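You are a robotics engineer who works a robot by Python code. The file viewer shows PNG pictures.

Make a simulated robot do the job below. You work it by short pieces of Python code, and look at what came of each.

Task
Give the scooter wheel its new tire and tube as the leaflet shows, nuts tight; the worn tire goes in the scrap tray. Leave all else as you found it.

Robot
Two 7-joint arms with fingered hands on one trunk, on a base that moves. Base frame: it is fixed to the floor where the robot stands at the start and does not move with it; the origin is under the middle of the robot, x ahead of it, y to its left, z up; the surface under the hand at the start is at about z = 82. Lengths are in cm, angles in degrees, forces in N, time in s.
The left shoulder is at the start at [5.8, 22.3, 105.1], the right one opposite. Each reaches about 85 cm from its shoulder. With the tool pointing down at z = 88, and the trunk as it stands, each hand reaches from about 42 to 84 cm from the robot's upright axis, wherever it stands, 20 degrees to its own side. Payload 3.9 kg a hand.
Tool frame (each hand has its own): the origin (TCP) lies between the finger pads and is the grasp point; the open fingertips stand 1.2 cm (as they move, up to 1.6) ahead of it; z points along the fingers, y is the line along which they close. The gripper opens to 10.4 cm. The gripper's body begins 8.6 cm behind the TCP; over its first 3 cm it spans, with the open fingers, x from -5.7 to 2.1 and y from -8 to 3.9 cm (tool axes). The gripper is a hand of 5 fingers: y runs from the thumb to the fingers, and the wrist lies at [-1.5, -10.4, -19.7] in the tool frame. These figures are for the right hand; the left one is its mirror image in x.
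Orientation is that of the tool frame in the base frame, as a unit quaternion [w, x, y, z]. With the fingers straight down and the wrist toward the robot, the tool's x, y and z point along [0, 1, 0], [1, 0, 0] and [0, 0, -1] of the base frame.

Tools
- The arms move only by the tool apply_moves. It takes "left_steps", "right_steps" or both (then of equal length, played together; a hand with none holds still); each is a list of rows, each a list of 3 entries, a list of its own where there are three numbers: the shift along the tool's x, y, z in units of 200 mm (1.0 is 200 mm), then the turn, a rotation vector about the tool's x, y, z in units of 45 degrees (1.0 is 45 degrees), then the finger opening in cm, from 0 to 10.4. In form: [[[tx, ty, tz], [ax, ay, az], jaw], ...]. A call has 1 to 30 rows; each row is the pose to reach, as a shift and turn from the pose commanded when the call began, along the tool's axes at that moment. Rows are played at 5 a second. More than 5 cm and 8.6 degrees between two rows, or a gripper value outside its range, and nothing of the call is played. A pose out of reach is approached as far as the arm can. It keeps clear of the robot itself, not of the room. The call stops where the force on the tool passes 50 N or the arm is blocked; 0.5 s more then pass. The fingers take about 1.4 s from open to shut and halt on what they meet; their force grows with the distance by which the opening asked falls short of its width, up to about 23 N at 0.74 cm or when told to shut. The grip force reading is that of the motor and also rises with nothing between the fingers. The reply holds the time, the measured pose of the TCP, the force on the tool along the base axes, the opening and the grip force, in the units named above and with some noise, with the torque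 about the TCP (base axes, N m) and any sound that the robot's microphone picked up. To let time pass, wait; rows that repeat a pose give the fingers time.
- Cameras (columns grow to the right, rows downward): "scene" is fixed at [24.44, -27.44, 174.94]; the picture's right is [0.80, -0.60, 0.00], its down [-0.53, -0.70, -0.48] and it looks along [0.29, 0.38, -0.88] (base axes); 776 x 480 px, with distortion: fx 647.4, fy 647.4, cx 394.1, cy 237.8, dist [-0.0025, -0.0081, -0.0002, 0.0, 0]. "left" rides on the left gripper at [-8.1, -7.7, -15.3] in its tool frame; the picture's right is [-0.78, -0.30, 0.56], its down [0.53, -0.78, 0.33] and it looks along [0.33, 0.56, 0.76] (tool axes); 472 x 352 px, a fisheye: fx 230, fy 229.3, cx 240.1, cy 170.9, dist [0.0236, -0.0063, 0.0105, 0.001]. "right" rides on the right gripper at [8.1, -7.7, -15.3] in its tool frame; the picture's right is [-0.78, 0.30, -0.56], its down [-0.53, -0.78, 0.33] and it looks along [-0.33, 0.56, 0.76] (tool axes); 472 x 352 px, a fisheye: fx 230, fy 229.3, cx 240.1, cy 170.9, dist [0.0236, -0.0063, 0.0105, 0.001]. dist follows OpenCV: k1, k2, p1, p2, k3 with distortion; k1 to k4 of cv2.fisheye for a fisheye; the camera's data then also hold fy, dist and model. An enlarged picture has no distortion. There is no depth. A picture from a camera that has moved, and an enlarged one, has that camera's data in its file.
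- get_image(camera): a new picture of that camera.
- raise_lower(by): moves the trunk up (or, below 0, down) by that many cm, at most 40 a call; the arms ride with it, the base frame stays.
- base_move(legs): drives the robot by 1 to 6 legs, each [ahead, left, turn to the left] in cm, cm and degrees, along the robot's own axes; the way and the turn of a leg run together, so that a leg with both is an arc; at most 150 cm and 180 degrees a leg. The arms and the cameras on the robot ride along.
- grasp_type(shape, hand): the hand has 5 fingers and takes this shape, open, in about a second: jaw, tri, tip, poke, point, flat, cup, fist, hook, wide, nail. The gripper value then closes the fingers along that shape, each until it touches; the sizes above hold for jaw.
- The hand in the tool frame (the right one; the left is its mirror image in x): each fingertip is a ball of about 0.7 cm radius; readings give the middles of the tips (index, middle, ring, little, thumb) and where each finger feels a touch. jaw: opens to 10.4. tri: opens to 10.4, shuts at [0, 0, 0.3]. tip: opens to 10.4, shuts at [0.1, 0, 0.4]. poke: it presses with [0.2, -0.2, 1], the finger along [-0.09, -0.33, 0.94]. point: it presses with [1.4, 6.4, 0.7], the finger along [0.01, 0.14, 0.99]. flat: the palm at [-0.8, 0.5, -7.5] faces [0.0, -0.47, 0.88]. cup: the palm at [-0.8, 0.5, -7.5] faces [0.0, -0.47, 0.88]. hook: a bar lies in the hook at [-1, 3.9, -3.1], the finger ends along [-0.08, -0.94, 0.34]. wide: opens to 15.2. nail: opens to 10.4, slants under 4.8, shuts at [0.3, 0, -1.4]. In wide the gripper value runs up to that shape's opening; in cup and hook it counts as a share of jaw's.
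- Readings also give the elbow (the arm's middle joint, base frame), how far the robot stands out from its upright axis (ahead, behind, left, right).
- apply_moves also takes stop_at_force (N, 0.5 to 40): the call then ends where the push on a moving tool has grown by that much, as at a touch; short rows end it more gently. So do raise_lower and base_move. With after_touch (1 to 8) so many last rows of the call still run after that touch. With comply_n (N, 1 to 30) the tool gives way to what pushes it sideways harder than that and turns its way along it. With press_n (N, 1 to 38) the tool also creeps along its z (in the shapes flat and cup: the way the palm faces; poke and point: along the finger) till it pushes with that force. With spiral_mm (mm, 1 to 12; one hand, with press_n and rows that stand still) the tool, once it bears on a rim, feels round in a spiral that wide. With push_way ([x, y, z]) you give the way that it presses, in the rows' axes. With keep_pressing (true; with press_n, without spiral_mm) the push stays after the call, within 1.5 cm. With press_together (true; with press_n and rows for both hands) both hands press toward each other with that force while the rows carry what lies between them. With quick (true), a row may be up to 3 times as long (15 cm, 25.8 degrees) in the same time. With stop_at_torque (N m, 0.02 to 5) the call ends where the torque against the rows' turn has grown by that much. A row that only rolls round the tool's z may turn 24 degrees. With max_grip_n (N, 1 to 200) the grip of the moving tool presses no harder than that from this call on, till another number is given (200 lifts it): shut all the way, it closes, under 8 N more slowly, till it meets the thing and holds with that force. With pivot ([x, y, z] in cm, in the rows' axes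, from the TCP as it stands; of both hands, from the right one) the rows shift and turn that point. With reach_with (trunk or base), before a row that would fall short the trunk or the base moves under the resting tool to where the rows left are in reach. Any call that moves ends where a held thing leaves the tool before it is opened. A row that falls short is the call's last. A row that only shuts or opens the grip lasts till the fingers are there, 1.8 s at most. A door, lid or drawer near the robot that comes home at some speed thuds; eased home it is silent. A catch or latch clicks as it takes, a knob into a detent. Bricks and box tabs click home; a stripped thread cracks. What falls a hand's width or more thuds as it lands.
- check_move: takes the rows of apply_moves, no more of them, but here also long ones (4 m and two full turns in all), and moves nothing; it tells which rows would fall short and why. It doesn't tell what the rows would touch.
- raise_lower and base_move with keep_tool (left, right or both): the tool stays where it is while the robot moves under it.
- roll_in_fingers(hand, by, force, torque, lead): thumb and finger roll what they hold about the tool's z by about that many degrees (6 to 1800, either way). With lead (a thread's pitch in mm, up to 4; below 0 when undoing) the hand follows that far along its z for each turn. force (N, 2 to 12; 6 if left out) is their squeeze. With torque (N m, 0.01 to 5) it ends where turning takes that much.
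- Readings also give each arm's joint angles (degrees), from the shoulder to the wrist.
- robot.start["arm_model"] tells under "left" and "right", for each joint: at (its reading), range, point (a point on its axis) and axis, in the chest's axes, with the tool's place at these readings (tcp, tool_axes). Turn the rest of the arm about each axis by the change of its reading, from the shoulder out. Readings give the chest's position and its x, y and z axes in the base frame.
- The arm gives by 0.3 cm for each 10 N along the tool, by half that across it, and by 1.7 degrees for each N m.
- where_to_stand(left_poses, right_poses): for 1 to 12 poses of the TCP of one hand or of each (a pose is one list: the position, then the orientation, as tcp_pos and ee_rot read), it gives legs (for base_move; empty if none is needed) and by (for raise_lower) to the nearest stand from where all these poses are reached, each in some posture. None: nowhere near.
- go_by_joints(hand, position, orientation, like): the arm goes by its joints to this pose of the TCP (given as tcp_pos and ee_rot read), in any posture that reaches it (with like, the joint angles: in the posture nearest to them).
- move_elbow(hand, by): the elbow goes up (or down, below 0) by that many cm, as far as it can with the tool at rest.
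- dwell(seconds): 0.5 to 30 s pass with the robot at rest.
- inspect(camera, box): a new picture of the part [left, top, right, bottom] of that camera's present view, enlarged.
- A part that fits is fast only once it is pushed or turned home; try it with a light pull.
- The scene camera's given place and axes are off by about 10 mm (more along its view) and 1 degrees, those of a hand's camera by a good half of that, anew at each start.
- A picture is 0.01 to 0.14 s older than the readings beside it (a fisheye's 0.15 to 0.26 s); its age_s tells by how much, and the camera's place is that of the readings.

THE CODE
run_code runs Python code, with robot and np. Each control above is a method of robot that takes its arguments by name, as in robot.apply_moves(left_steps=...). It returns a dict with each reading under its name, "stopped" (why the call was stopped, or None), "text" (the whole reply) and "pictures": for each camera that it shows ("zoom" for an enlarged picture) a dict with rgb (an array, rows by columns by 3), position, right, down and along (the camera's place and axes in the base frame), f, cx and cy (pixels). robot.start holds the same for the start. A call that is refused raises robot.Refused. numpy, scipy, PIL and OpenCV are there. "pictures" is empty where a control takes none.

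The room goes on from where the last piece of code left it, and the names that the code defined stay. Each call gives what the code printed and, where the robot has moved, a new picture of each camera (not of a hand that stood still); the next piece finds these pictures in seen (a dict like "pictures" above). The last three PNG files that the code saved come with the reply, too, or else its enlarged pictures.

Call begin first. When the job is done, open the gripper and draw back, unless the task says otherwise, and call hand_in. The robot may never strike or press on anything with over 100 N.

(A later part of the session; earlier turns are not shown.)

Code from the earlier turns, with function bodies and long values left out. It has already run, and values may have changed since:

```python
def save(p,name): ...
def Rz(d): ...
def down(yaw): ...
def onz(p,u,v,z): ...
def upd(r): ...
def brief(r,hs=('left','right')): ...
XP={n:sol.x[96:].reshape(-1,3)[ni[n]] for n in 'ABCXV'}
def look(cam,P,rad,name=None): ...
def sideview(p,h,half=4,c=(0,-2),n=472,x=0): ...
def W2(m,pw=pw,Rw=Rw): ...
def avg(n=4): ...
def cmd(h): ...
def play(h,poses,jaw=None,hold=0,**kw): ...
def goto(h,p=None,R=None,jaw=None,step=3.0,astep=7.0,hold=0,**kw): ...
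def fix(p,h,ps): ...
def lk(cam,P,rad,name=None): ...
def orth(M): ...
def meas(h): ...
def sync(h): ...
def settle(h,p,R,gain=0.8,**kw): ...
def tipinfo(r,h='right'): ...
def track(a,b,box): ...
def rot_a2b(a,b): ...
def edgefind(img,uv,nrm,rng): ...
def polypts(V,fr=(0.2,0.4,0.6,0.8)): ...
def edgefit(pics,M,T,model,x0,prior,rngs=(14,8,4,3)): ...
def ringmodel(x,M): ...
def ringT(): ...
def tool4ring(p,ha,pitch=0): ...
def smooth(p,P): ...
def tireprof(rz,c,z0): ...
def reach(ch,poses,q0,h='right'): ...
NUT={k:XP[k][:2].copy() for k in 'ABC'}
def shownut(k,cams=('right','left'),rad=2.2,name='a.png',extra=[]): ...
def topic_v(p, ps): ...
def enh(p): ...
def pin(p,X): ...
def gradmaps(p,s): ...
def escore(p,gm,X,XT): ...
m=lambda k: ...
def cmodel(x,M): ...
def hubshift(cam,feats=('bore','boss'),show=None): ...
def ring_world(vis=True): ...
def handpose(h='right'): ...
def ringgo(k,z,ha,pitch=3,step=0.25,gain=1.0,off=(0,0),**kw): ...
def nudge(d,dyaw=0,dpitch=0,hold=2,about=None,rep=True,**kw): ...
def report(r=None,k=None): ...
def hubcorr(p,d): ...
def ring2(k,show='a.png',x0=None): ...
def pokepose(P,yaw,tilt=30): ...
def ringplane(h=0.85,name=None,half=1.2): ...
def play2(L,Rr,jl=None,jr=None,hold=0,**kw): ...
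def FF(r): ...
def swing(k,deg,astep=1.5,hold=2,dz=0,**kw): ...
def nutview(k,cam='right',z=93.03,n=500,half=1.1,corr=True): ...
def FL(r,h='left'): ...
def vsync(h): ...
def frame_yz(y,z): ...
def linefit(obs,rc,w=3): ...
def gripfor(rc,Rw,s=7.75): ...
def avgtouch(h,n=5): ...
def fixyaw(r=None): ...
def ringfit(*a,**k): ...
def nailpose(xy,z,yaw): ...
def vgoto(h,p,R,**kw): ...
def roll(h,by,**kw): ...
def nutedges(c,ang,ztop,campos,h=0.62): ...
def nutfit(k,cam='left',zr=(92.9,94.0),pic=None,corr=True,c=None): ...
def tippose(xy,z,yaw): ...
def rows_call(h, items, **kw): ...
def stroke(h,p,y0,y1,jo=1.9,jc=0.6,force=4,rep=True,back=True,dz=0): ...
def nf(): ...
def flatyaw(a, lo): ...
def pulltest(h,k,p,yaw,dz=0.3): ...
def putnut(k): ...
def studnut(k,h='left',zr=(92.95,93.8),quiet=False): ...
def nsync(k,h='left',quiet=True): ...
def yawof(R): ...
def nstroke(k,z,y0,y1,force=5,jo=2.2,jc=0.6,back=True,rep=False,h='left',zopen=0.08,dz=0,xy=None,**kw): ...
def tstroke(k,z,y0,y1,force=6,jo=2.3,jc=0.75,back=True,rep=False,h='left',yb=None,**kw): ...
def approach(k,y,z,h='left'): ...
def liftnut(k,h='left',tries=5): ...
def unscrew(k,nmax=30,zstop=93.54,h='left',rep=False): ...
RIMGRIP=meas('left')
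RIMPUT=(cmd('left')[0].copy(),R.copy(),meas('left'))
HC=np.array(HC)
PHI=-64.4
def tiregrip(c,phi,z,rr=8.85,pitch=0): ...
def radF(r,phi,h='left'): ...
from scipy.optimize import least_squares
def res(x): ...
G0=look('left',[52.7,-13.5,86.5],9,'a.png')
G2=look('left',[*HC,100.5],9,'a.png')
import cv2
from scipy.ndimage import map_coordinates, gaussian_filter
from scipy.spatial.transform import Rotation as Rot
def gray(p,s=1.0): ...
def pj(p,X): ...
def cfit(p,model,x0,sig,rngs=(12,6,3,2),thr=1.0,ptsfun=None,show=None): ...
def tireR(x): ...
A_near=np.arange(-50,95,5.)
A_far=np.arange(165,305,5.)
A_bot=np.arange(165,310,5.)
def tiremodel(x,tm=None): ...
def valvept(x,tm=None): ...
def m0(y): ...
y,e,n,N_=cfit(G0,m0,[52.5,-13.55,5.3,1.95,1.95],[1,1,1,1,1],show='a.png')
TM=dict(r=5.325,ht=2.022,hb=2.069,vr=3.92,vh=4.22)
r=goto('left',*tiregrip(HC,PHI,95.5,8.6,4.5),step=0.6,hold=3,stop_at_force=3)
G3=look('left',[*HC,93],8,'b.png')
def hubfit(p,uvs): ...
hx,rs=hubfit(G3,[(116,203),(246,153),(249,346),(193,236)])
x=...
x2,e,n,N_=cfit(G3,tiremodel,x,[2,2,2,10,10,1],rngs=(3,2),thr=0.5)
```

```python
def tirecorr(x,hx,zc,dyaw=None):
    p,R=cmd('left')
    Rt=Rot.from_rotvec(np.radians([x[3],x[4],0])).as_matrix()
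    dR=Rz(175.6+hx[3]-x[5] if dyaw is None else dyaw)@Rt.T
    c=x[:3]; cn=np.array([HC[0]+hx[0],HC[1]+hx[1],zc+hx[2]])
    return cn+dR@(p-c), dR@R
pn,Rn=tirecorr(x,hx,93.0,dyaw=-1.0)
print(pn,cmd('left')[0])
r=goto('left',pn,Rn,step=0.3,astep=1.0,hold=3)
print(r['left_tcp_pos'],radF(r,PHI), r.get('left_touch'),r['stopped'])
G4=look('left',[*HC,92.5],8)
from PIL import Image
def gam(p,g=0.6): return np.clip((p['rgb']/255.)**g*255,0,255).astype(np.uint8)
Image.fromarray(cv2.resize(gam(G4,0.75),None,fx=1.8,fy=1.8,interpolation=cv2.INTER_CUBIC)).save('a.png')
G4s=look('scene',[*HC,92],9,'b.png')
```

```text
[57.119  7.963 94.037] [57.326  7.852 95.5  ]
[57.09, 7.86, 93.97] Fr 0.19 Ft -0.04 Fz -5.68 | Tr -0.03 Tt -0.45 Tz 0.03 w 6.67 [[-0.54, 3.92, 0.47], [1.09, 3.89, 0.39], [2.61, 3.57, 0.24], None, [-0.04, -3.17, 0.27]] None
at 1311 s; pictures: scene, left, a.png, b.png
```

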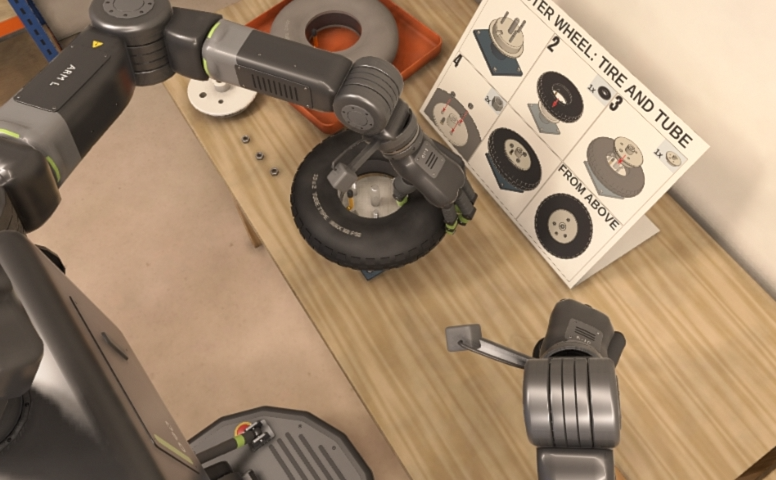

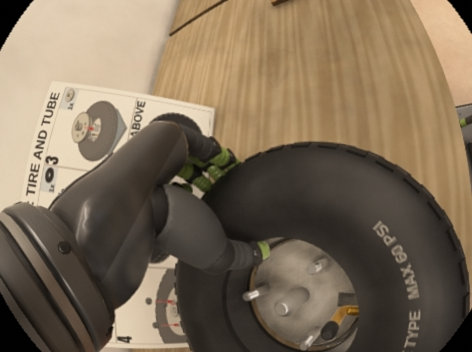

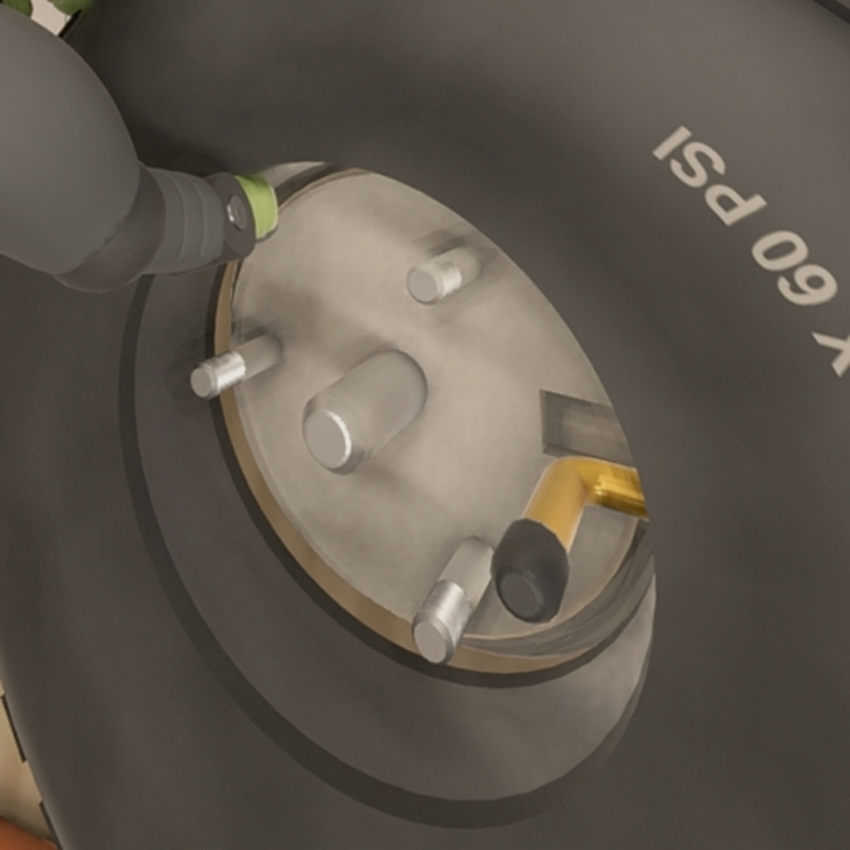

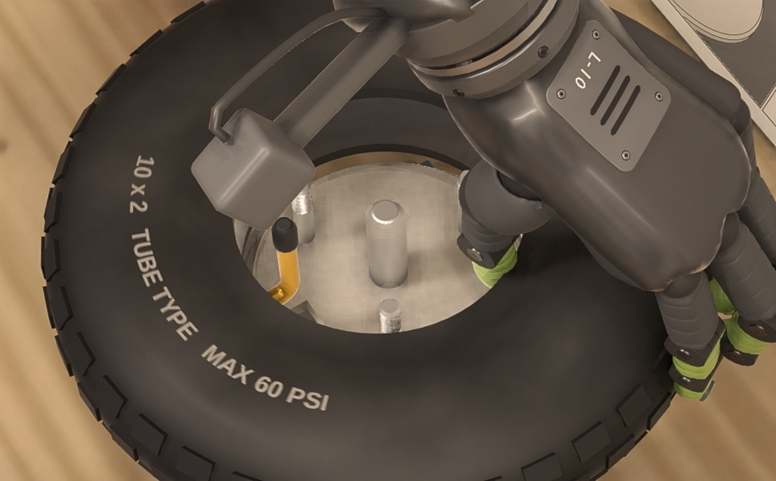

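```python
u=lambda a,b:((a+.5)/1.8-.5,(b+.5)/1.8-.5)
hx,rs=hubfit(G4,[u(203,382),u(422,285),u(431,641),u(326,438)]); print(hx,rs)
vv=np.array(u(520,593))
x,e,n,N_=cfit(G4,tiremodel,[53.45,15.5,93,0,0,176],[2,2,2,10,10,10],rngs=(10,5,3,2),thr=0.5,ptsfun=lambda xx:1*(pj(G4,valvept(xx))[0]-vv),show='a.png'); print(x,e,n,N_,pj(G4,valvept(x)),vv)
print('rel centre',x[:2]-HC-hx[:2],'valve rel',valvept(x)[:2]-hx[:2]-np.array(XP['V'])[:2])
# notch corners
for uv in (u(540,390),u(542,452),u(611,406),u(633,466)):
    P=onz(G4,*uv,89.7+hx[2])-hx[:3]; d=Rz(-175.6)@(P-[*HC,0]); print(d)
```

```text
[ 0.006  0.045 -0.043  0.128] [-0.9 -0.1  0.2 -0.  -0.  -0.   0.5  0.1 -0.4  0.3]
[ 53.202  15.436  92.869  -0.886   0.443 176.567] 0.15801758755700215 81 86 [[288.49  329.235]] [288.667 329.222]
rel centre [-0.414 -0.216] valve rel [-0.368 -0.221]
[ 3.27   0.595 89.7  ]
[ 3.245 -0.67  89.7  ]
[ 4.674  0.63  89.7  ]
[ 5.004 -0.426 89.7  ]
at 1311 s; pictures: a.png
```

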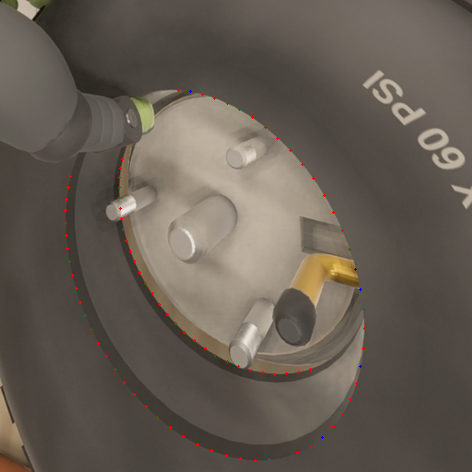

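```python
pn,Rn=tirecorr(x,hx,92.25)
r=goto('left',pn,Rn,step=0.2,astep=0.5,hold=3)
print(r['left_tcp_pos'],radF(r,PHI), r.get('left_touch'),r['stopped'])
G5=look('left',[*HC,92.3],8)
Image.fromarray(cv2.resize(gam(G5,0.75),None,fx=1.8,fy=1.8,interpolation=cv2.INTER_CUBIC)).save('a.png')
G5s=look('scene',[*HC,92],9,'b.png')
```

```text
[57.28, 7.9, 93.31] Fr 0.27 Ft -0.15 Fz -5.47 | Tr -0.02 Tt -0.46 Tz 0.00 w 6.71 [[-0.64, 3.88, 0.48], [1.09, 3.92, 0.46], [2.61, 3.64, 0.29], None, [-0.07, -3.27, 0.28]] None
at 1313 s; pictures: scene, left, a.png, b.png
```

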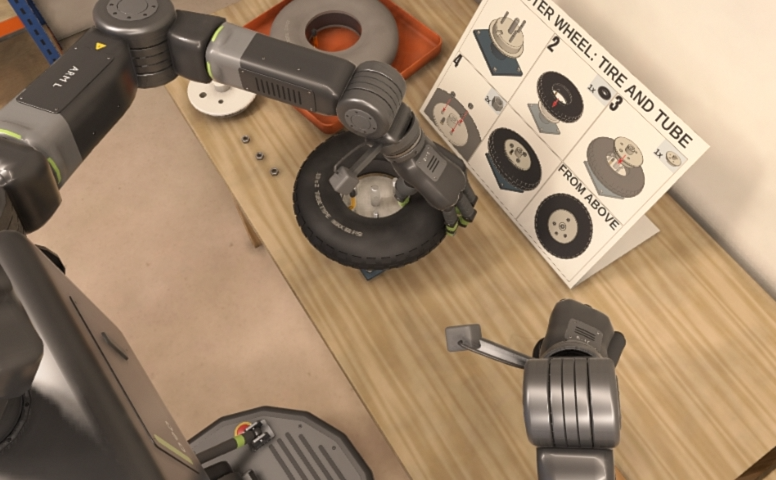

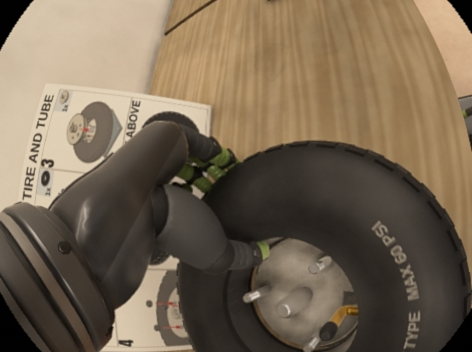

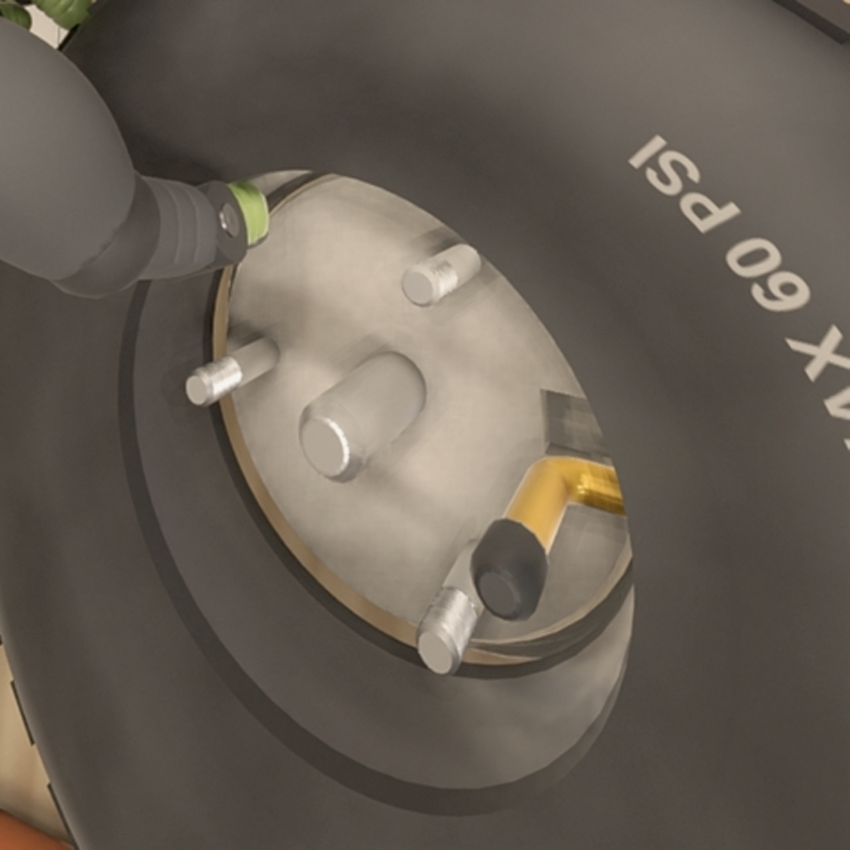

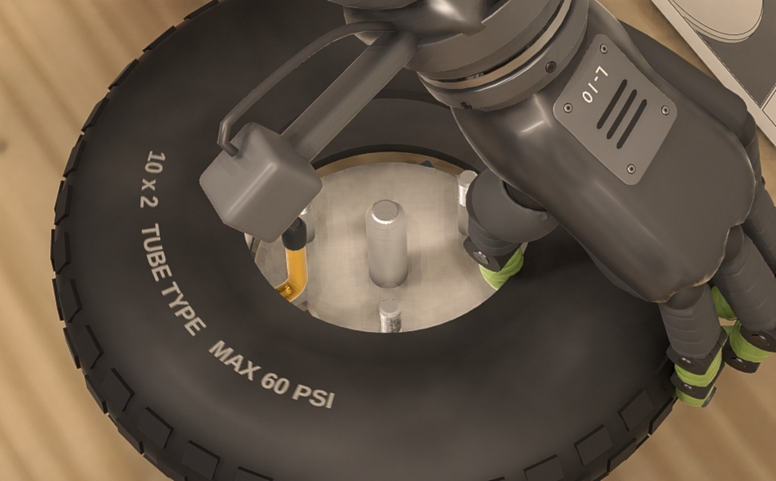

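```python
hx,rs=hubfit(G5,[u(197,391),u(417,288),u(436,652),u(324,447)]); print(hx,rs)
vv=np.array(u(497,593))
x,e,n,N_=cfit(G5,tiremodel,[53.6,15.6,92.25,0,0,175.6],[2,2,2,10,10,10],rngs=(10,5,3,2),thr=0.5,ptsfun=lambda xx:1*(pj(G5,valvept(xx))[0]-vv)); print(x,e,n,N_,pj(G5,valvept(x)),vv)
print('rel centre',x[:2]-HC-hx[:2],'valve rel',valvept(x)[:2]-hx[:2]-np.array(XP['V'])[:2])
```

```text
[-0.119  0.058  0.007  0.252] [ 0.  -0.1  0.2  0.1 -0.2  0.   0.1 -0.1  0.1  0.5]
[ 53.505  15.576  92.31   -0.48    1.331 175.488] 0.22662411495718449 82 86 [[276.008 329.214]] [275.889 329.222]
rel centre [ 0.014 -0.09 ] valve rel [ 0.131 -0.051]
at 1313 s; pictures: none, as the robot has not moved
```

```python
x_=x.copy(); x_[3:5]*=0.7
pn,Rn=tirecorr(x_,hx,92.1,dyaw=0)
r=goto('left',pn,Rn,step=0.2,astep=0.5,hold=2)
print(r['left_tcp_pos'],radF(r,PHI),r['stopped'])
for dz in (0.6,1.2,1.8):
    r=goto('left',pn-[0,0,dz],Rn,step=0.15,hold=2,stop_at_force=3)
    print(dz,r['left_tcp_pos'],radF(r,PHI),r['stopped'])
    if r['stopped']: break
G6=look('left',[*HC,91.5],8,'a.png')
G6s=look('scene',[*HC,91],9,'b.png')
```

```text
[57.25, 7.9, 93.16] Fr -0.20 Ft -0.25 Fz -5.23 | Tr 0.01 Tt -0.48 Tz 0.02 w 6.71 None
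0.6 [57.36, 8.07, 92.48] Fr 0.30 Ft 0.30 Fz -5.33 | Tr -0.03 Tt -0.45 Tz 0.00 w 6.71 None
1.2 [57.21, 8.0, 91.96] Fr 0.05 Ft 0.02 Fz -5.18 | Tr -0.06 Tt -0.47 Tz 0.04 w 6.71 None
1.8 [57.36, 8.07, 91.29] Fr 0.55 Ft -0.35 Fz -5.54 | Tr -0.02 Tt -0.46 Tz 0.01 w 6.71 None
at 1318 s; pictures: scene, left, a.png, b.png
```

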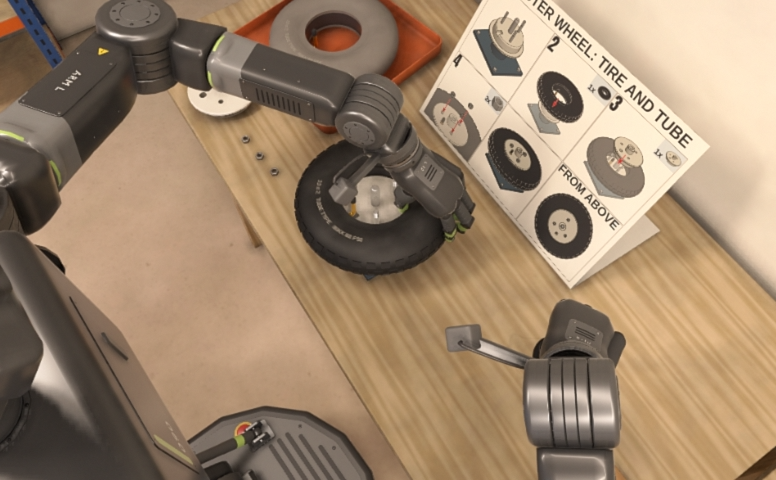

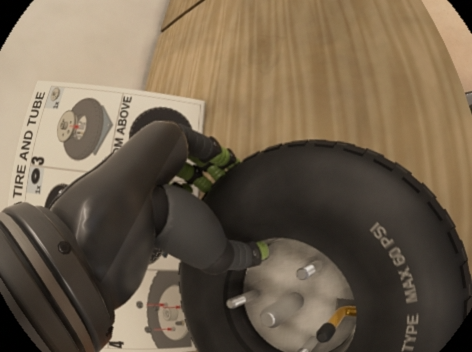

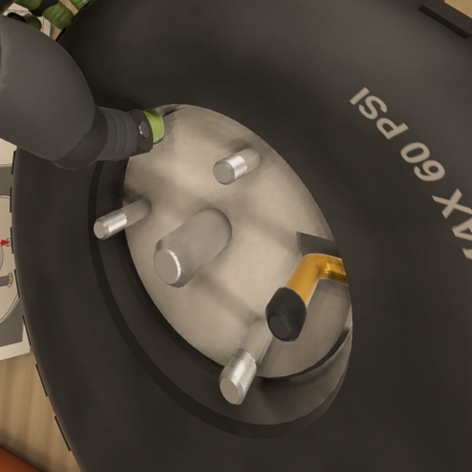

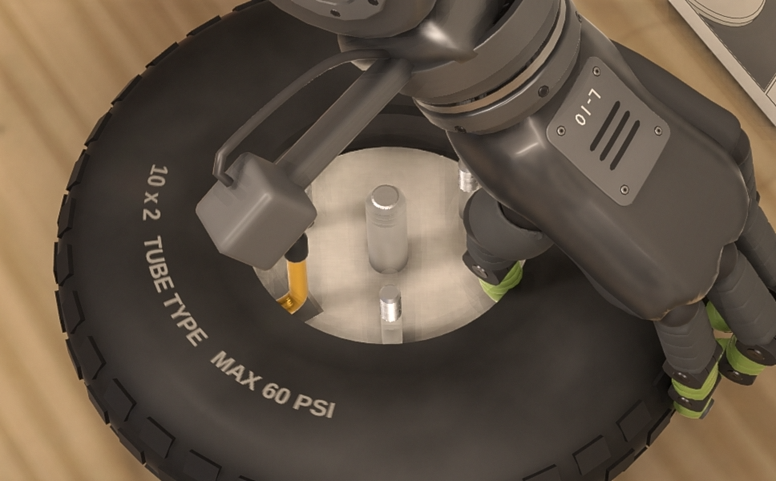

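```python
hx,rs=hubfit(G6,[(101,230),(222,172),(233,389),(168,267)]); print(hx,rs)
vv=np.array((283,323))
x,e,n,N_=cfit(G6,tiremodel,[53.6,15.6,90.3,0,0,175.6],[2,2,2,2,2,10],rngs=(8,5,3,2),thr=0.5,ptsfun=lambda xx:1*(pj(G6,valvept(xx))[0]-vv)); print(x,e,n,N_,pj(G6,valvept(x)),vv)
print('rel centre',x[:2]-HC-hx[:2],'valve rel',valvept(x)[:2]-hx[:2]-np.array(XP['V'])[:2])
p,R=cmd('left')
r=goto('left',p-[0,0,0.9],R,step=0.08,stop_at_force=4)
print(r['left_tcp_pos'],radF(r,PHI),r['stopped'],r['left_touch'])
r=robot.dwell(seconds=0.6);print(r['left_tcp_pos'],radF(r,PHI))
G7=look('left',[*HC,91.5],8,'a.png')
```

```text
[ 0.017 -0.029 -0.064  0.573] [-0.3  0.2  0.7  0.3 -0.7  0.8  0.2 -1.4 -0.6  1.1]
[ 53.726  15.624  90.13   -0.904   1.531 176.14 ] 0.203118126068332 70 86 [[279.575 323.053]] [283 323]
rel centre [0.099 0.046] valve rel [0.227 0.073]
[57.31, 7.88, 90.97] Fr 1.14 Ft -1.10 Fz -3.90 | Tr 0.04 Tt -0.40 Tz 0.06 w 6.70 stopped in row 8 (left hand): the force on the tool changed by as much as was asked; the commanded pose now lies on the row's line, as far along as the tool got [[-0.64, 3.97, 0.53], [0.94, 3.97, 0.52], [2.61, 3.59, 0.43], None, [-0.09, -3.17, 0.23]]
[57.31, 7.88, 90.97] Fr 0.58 Ft -1.12 Fz -4.68 | Tr 0.03 Tt -0.42 Tz 0.04 w 6.70
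at 1321 s; pictures: scene, left, a.png
```

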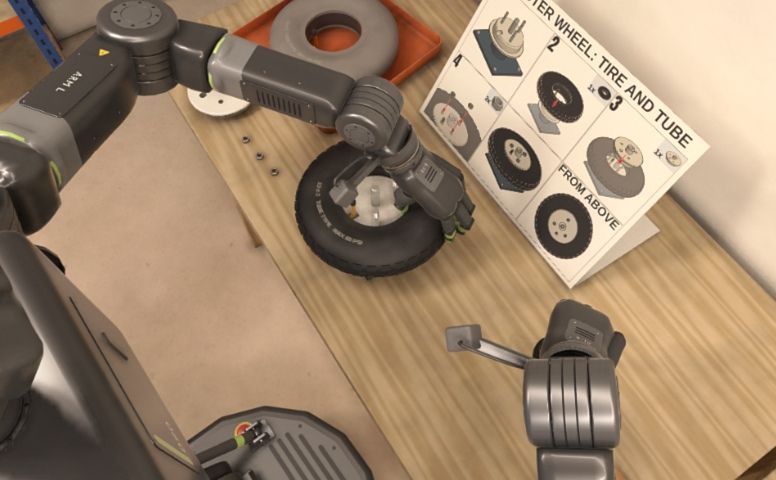

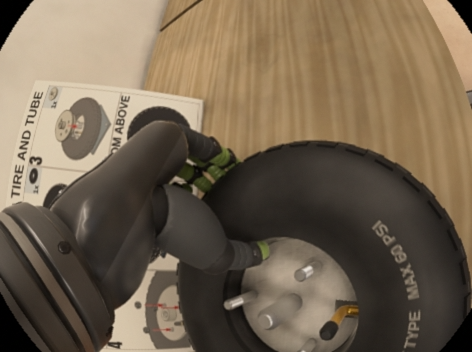

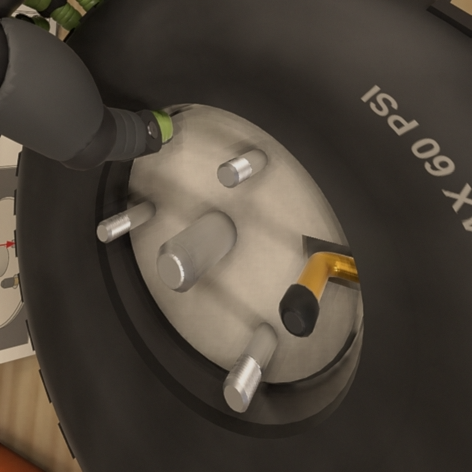

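```python
p,R=cmd('left')
r=goto('left',p-[0,0,0.25],Rot.from_rotvec(np.radians([0.3,-0.6,0])).as_matrix()@R,step=0.08,hold=3)
print(r['left_tcp_pos'],radF(r,PHI),r['stopped'],r['left_touch'])
r=goto('left',None,None,jaw=0,hold=3,max_grip_n=6)
print(r['left_tcp_pos'],radF(r,PHI),r['stopped'],r['left_touch'])
r=goto('left',None,None,jaw=8.6,hold=3)
print(r['left_tcp_pos'],radF(r,PHI),r['stopped'],r.get('left_touch'),r['left_fingertips'])
p,R=cmd('left')
u_=np.array([np.cos(np.radians(PHI)),np.sin(np.radians(PHI)),0])
r=goto('left',p+[0,0,0.3]+0.3*u_,R,hold=1)
r=goto('left',p+[0,0,6]+0.3*u_,R,step=0.8,hold=2)
print(r['left_tcp_pos'],radF(r,PHI),r['stopped'],r.get('left_touch'))
G8=look('left',[*HC,91],8)
Image.fromarray(cv2.resize(gam(G8,0.75),None,fx=1.8,fy=1.8,interpolation=cv2.INTER_CUBIC)).save('a.png')
z2=robot.inspect(camera='scene',box=[325,155,425,245])['pictures']['zoom']; save(z2,'b.png')
```

```text
[57.33, 8.03, 90.87] Fr 0.15 Ft -1.39 Fz 1.06 | Tr 0.03 Tt -0.33 Tz 0.11 w 6.71 None [[-0.59, 4.01, 0.52], [1.03, 3.89, 0.55], [2.63, 3.64, 0.41], None, [-0.04, -3.17, 0.36]]
[57.35, 8.05, 90.86] Fr 1.12 Ft -1.10 Fz 0.98 | Tr 0.08 Tt -0.24 Tz 0.06 w 7.47 None [None, [1.04, 3.91, 0.4], [2.61, 3.58, 0.35], None, [-0.01, -3.2, 0.31]]
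[57.32, 8.08, 91.01] Fr 0.49 Ft -0.21 Fz -0.38 | Tr -0.04 Tt 0.03 Tz -0.04 w 8.76 None None [[-0.55, 5.0, 0.43], [1.07, 4.98, 0.43], [2.79, 4.98, 0.03], [4.24, 4.8, -1.5], [0.06, -5.14, 0.25]]
[57.43, 7.82, 96.68] Fr -0.14 Ft -0.13 Fz 0.22 | Tr -0.03 Tt -0.03 Tz 0.02 w 8.75 None None
at 1329 s; pictures: scene, left, a.png, b.png
```

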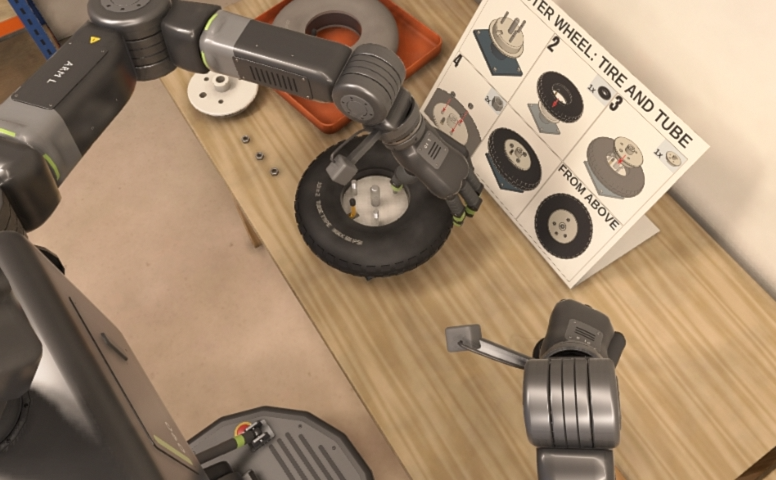

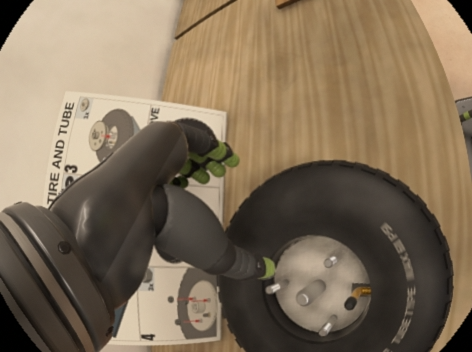

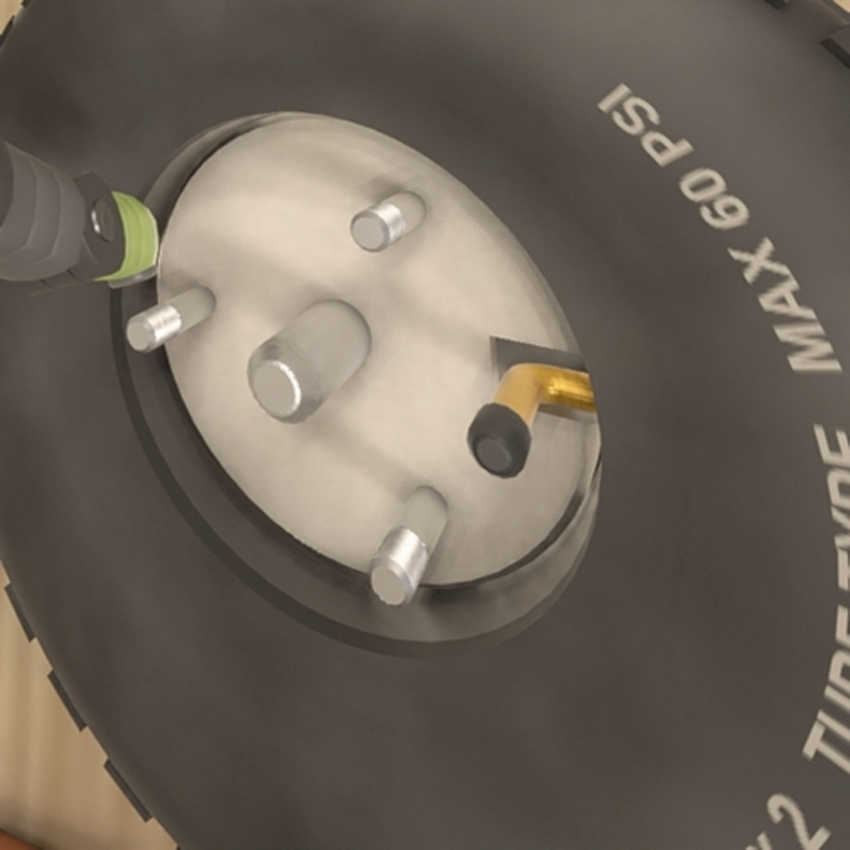

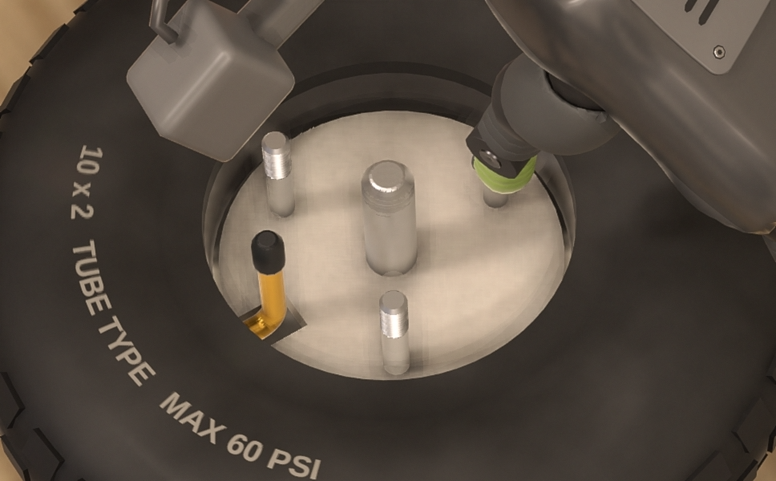

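```python
print(RIMGRIP, RIMPUT[0])
r=goto('left',np.array([54,18,104.]),down(-75),hold=0)
r=robot.base_move(legs=[[0,13,0]]); upd(r); sync('left'); sync('right')
r=robot.grasp_type(shape='tri',hand='left'); upd(r)
RR=RIMPUT[1]
r=goto('left',np.array([48.12,55.18,98.]),RR,jaw=3.8)
r=goto('left',np.array([48.12,55.18,89.]),RR,jaw=3.8,hold=3)
brief(r); print(r['robot x, y, heading'])
K0=look('left',[48,55,85.3],7.5)
Image.fromarray(cv2.resize(K0['rgb'],None,fx=1.8,fy=1.8,interpolation=cv2.INTER_CUBIC)).save('a.png')
print(F_bore if 'F_bore' in globals() else None, XP)
```

```text
(array([53.378, 15.805, 93.855]), array([[ 0.996,  0.084,  0.002],
       [ 0.084, -0.996, -0.025],
       [-0.   ,  0.025, -1.   ]])) [48.12 55.18 86.09]
left pos [48.09 55.14 89.1 ] z [-0.001 -0.022 -1.   ] yaw -85.2 F [-0.2, 0.2, -0.2] T [0.01, -0.02, -0.01] w 3.93 gf 0.0 J [57.9, 72.8, -70.9, 75.4, 123.6, -74.8, -93.8]
right pos [ 51.87  -6.93 104.01] z [-0.005 -0.004 -1.   ] yaw 24.7 F [-0.4, 0.1, 0.1] T [0.0, -0.02, 0.0] w 3.01 gf 0.1 J [49.9, 47.0, -34.8, 122.5, 57.7, -90.4, 27.9]
t 1337.5 stopped None []
[7.88, 12.11, -0.1]
[53.607 15.615 94.243  0.848] {'A': array([57.219, 15.327, 93.083]), 'B': array([51.569, 12.624, 93.098]), 'C': array([52.042, 18.872, 93.14 ]), 'X': array([53.58 , 15.608, 94.034]), 'V': array([49.684, 15.912, 93.92 ])}
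at 1338 s; pictures: scene, right, left, a.png
```

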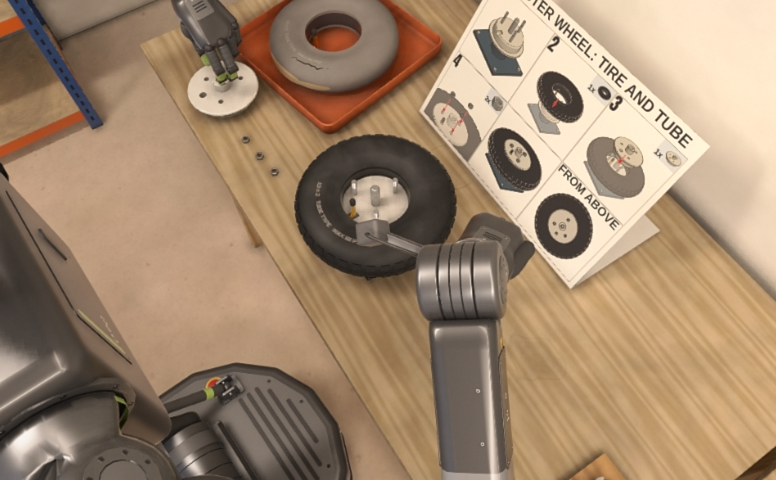

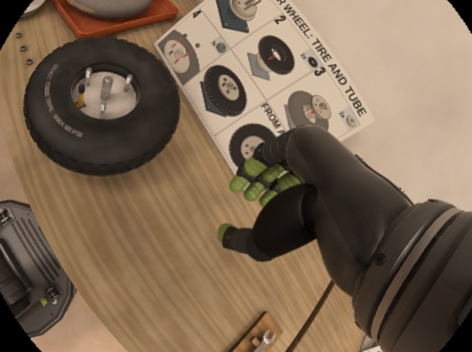

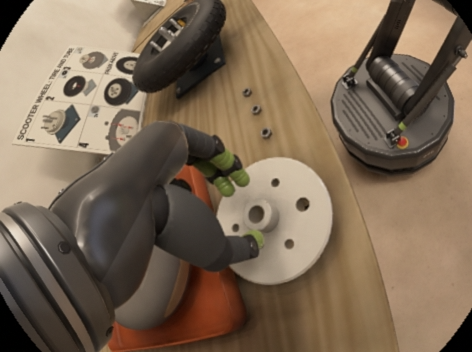

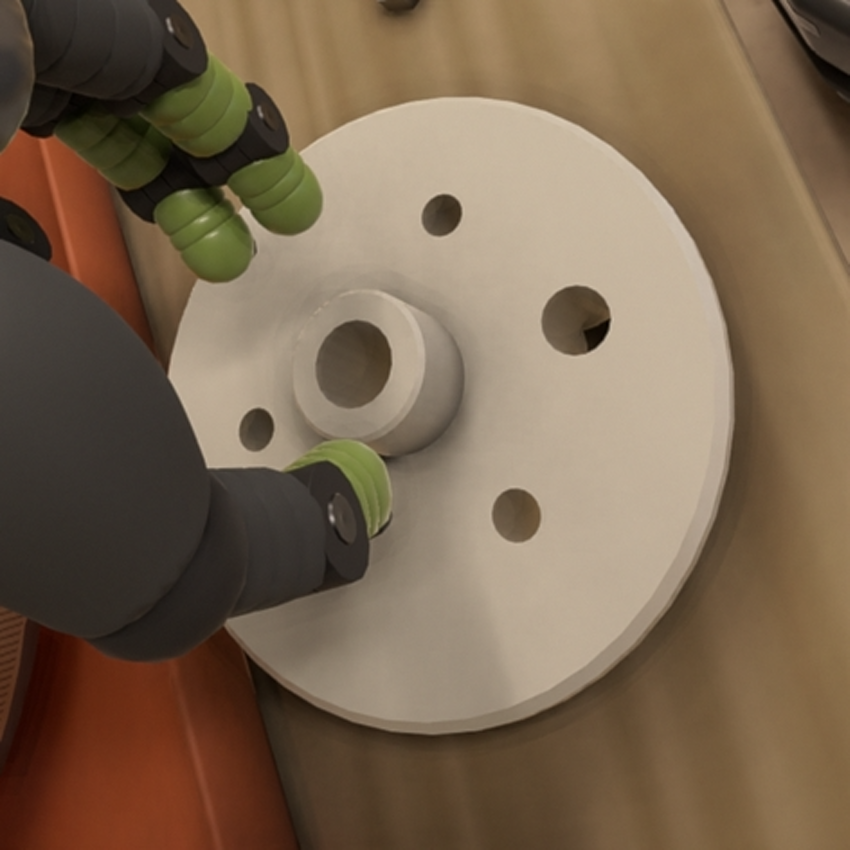

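```python
RM=dict(rb=0.848,hb=1.79,rs=0.425,Rs=3.62,rv=0.675,Rv=3.92,ro=6.4,ho=-0.6)
def rimmodel(x,rm=None,use=('bore','A','B','C','V'),skipA=False):
    rm=rm or RM; R_=tireR(x); Xs=[];Ts=[];sg=[]
    feats={'bore':((0,0),rm['rb'],rm['hb'],24),'V':((rm['Rv'],0),rm['rv'],0,20)}
    for k,a in (('A',180),('B',60),('C',-60)): feats[k]=((rm['Rs']*np.cos(np.radians(a)),rm['Rs']*np.sin(np.radians(a))),rm['rs'],0,16)
    for k in use:
        c,rr,h,n=feats[k]; a=np.arange(n)*2*np.pi/n
        Xs.append(np.c_[c[0]+rr*np.cos(a),c[1]+rr*np.sin(a),np.full(n,h)]); Ts.append(np.c_[-np.sin(a),np.cos(a),0*a]); sg+=[1]*n
    return np.vstack(Xs)@R_.T+x[:3],np.vstack(Ts)@R_.T,np.array(sg)
def m1(y): return rimmodel(np.r_[y[:3],0,0,y[3]],dict(RM,rb=y[4],hb=y[5],rs=y[6],rv=y[7],Rv=y[8]))
c0=onz(K0,*u(353,364),86.7); print(c0)
y,e,n,N_=cfit(K0,m1,[c0[0],c0[1],84.9,175.6,.848,1.79,.425,.675,3.92],[1,1,1,10,1,1,1,1,1],rngs=(8,4,2,2),show='a.png'); print(y,e,n,N_)
```

```text
[48.213 54.922 86.7  ]
[ 48.257  54.878  84.819 174.642   0.847   1.809   0.465   0.665   3.924] 0.024105215689913813 92 92
at 1338 s; pictures: a.png
```

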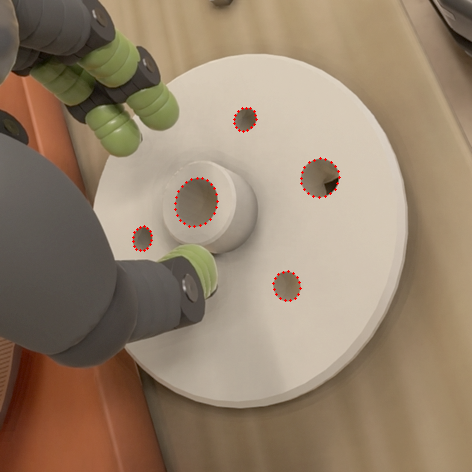

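```python
RM.update(rb=.847,hb=1.809,rs=.465,rv=.665,Rv=3.924)
pg=np.array([48.08,55.1,86.1])
r=goto('left',pg,RR,step=0.4,hold=2,stop_at_force=3); print(r['left_tcp_pos'],r['stopped'],r.get('left_touch'))
r=goto('left',pg,RR,jaw=0,hold=4,max_grip_n=8); print(r['left_tcp_pos'],r['left_mean force'],r.get('left_touch'))
r=goto('left',pg,RR,jaw=0,hold=4,max_grip_n=20); print(r['left_tcp_pos'],r['left_mean force'],r.get('left_touch'))
r=goto('left',pg+[0,0,2],RR,step=0.4,hold=3); print(r['left_tcp_pos'],r['left_mean force'],r.get('left_touch'),r['left_gripper_width'])
K1=look('left',[48.2,54.9,87.3],7.5)
x,e,n,N_=cfit(K1,lambda xx:rimmodel(xx,use=('bore','B','C','V')),[48.26,54.88,86.8,0,0,174.6],[2,2,2,10,10,10],rngs=(10,5,3,2),show='a.png'); print(x,e,n,N_)
```

```text
[48.18, 54.96, 86.16] None None
[48.17, 54.96, 86.18] [-0.12, -0.55, 0.09] [[-0.63, 1.1, 0.31], [0.72, 1.31, 0.37], None, None, [0.11, -1.4, 0.43]]
[48.17, 54.96, 86.17] [-0.53, -0.28, 0.0] [[-0.68, 1.13, 0.37], [0.86, 1.3, 0.41], None, None, [-0.02, -1.38, 0.24]]
[48.03, 55.05, 88.18] [0.01, 0.19, -2.68] [[-0.63, 1.13, 0.41], [0.8, 1.35, 0.38], None, None, [0.09, -1.33, 0.38]] 1.85
[ 48.298  54.881  86.657   0.552   0.6   175.63 ] 0.014388962829798707 76 76
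at 1345 s; pictures: scene, left, a.png
```

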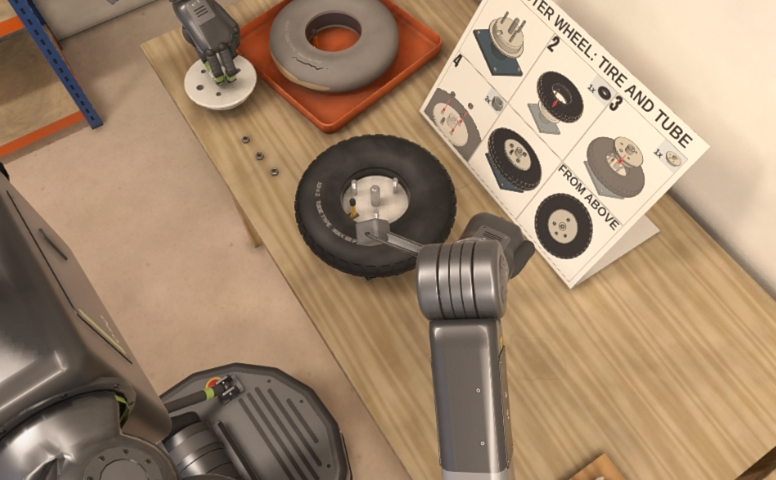

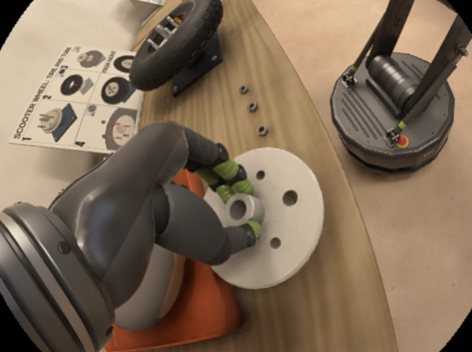

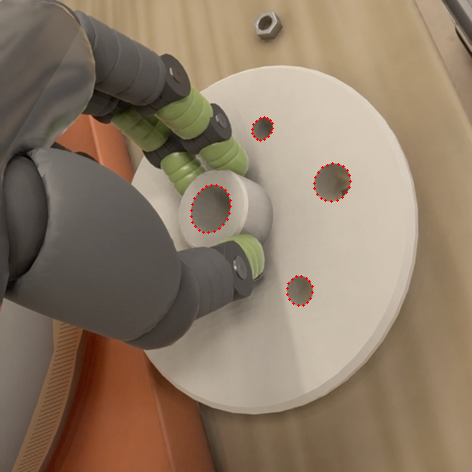

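```python
r=goto('right',np.array([53,-11,102.]),cmd('right')[1],hold=1)
r=goto('left',pg+[0,0,14],RR,step=1.5)
r=goto('left',np.array([53.4,32,100.]),RR,step=2.0,hold=3)
print(r['left_tcp_pos'],r['left_mean force'],r.get('left_touch'),r['left_gripper_width'])
HS=look('scene',[*HC,93.5],7.5); HR=look('right',[*HC,93.5],7.5); HL=look('left',[*HC,93.5],7.5)
for p,n in ((HS,'a.png'),(HR,'b.png'),(HL,'c.png')):
    Image.fromarray(cv2.resize(p['rgb'],None,fx=1.8,fy=1.8,interpolation=cv2.INTER_CUBIC)).save(n)
```

```text
[53.46, 31.85, 100.04] [0.02, -0.15, -2.93] [[-0.63, 1.03, 0.41], [0.91, 1.3, 0.35], None, None, [0.2, -1.43, 0.3]] 1.8
at 1353 s; pictures: scene, right, left, a.png, b.png, c.png
```

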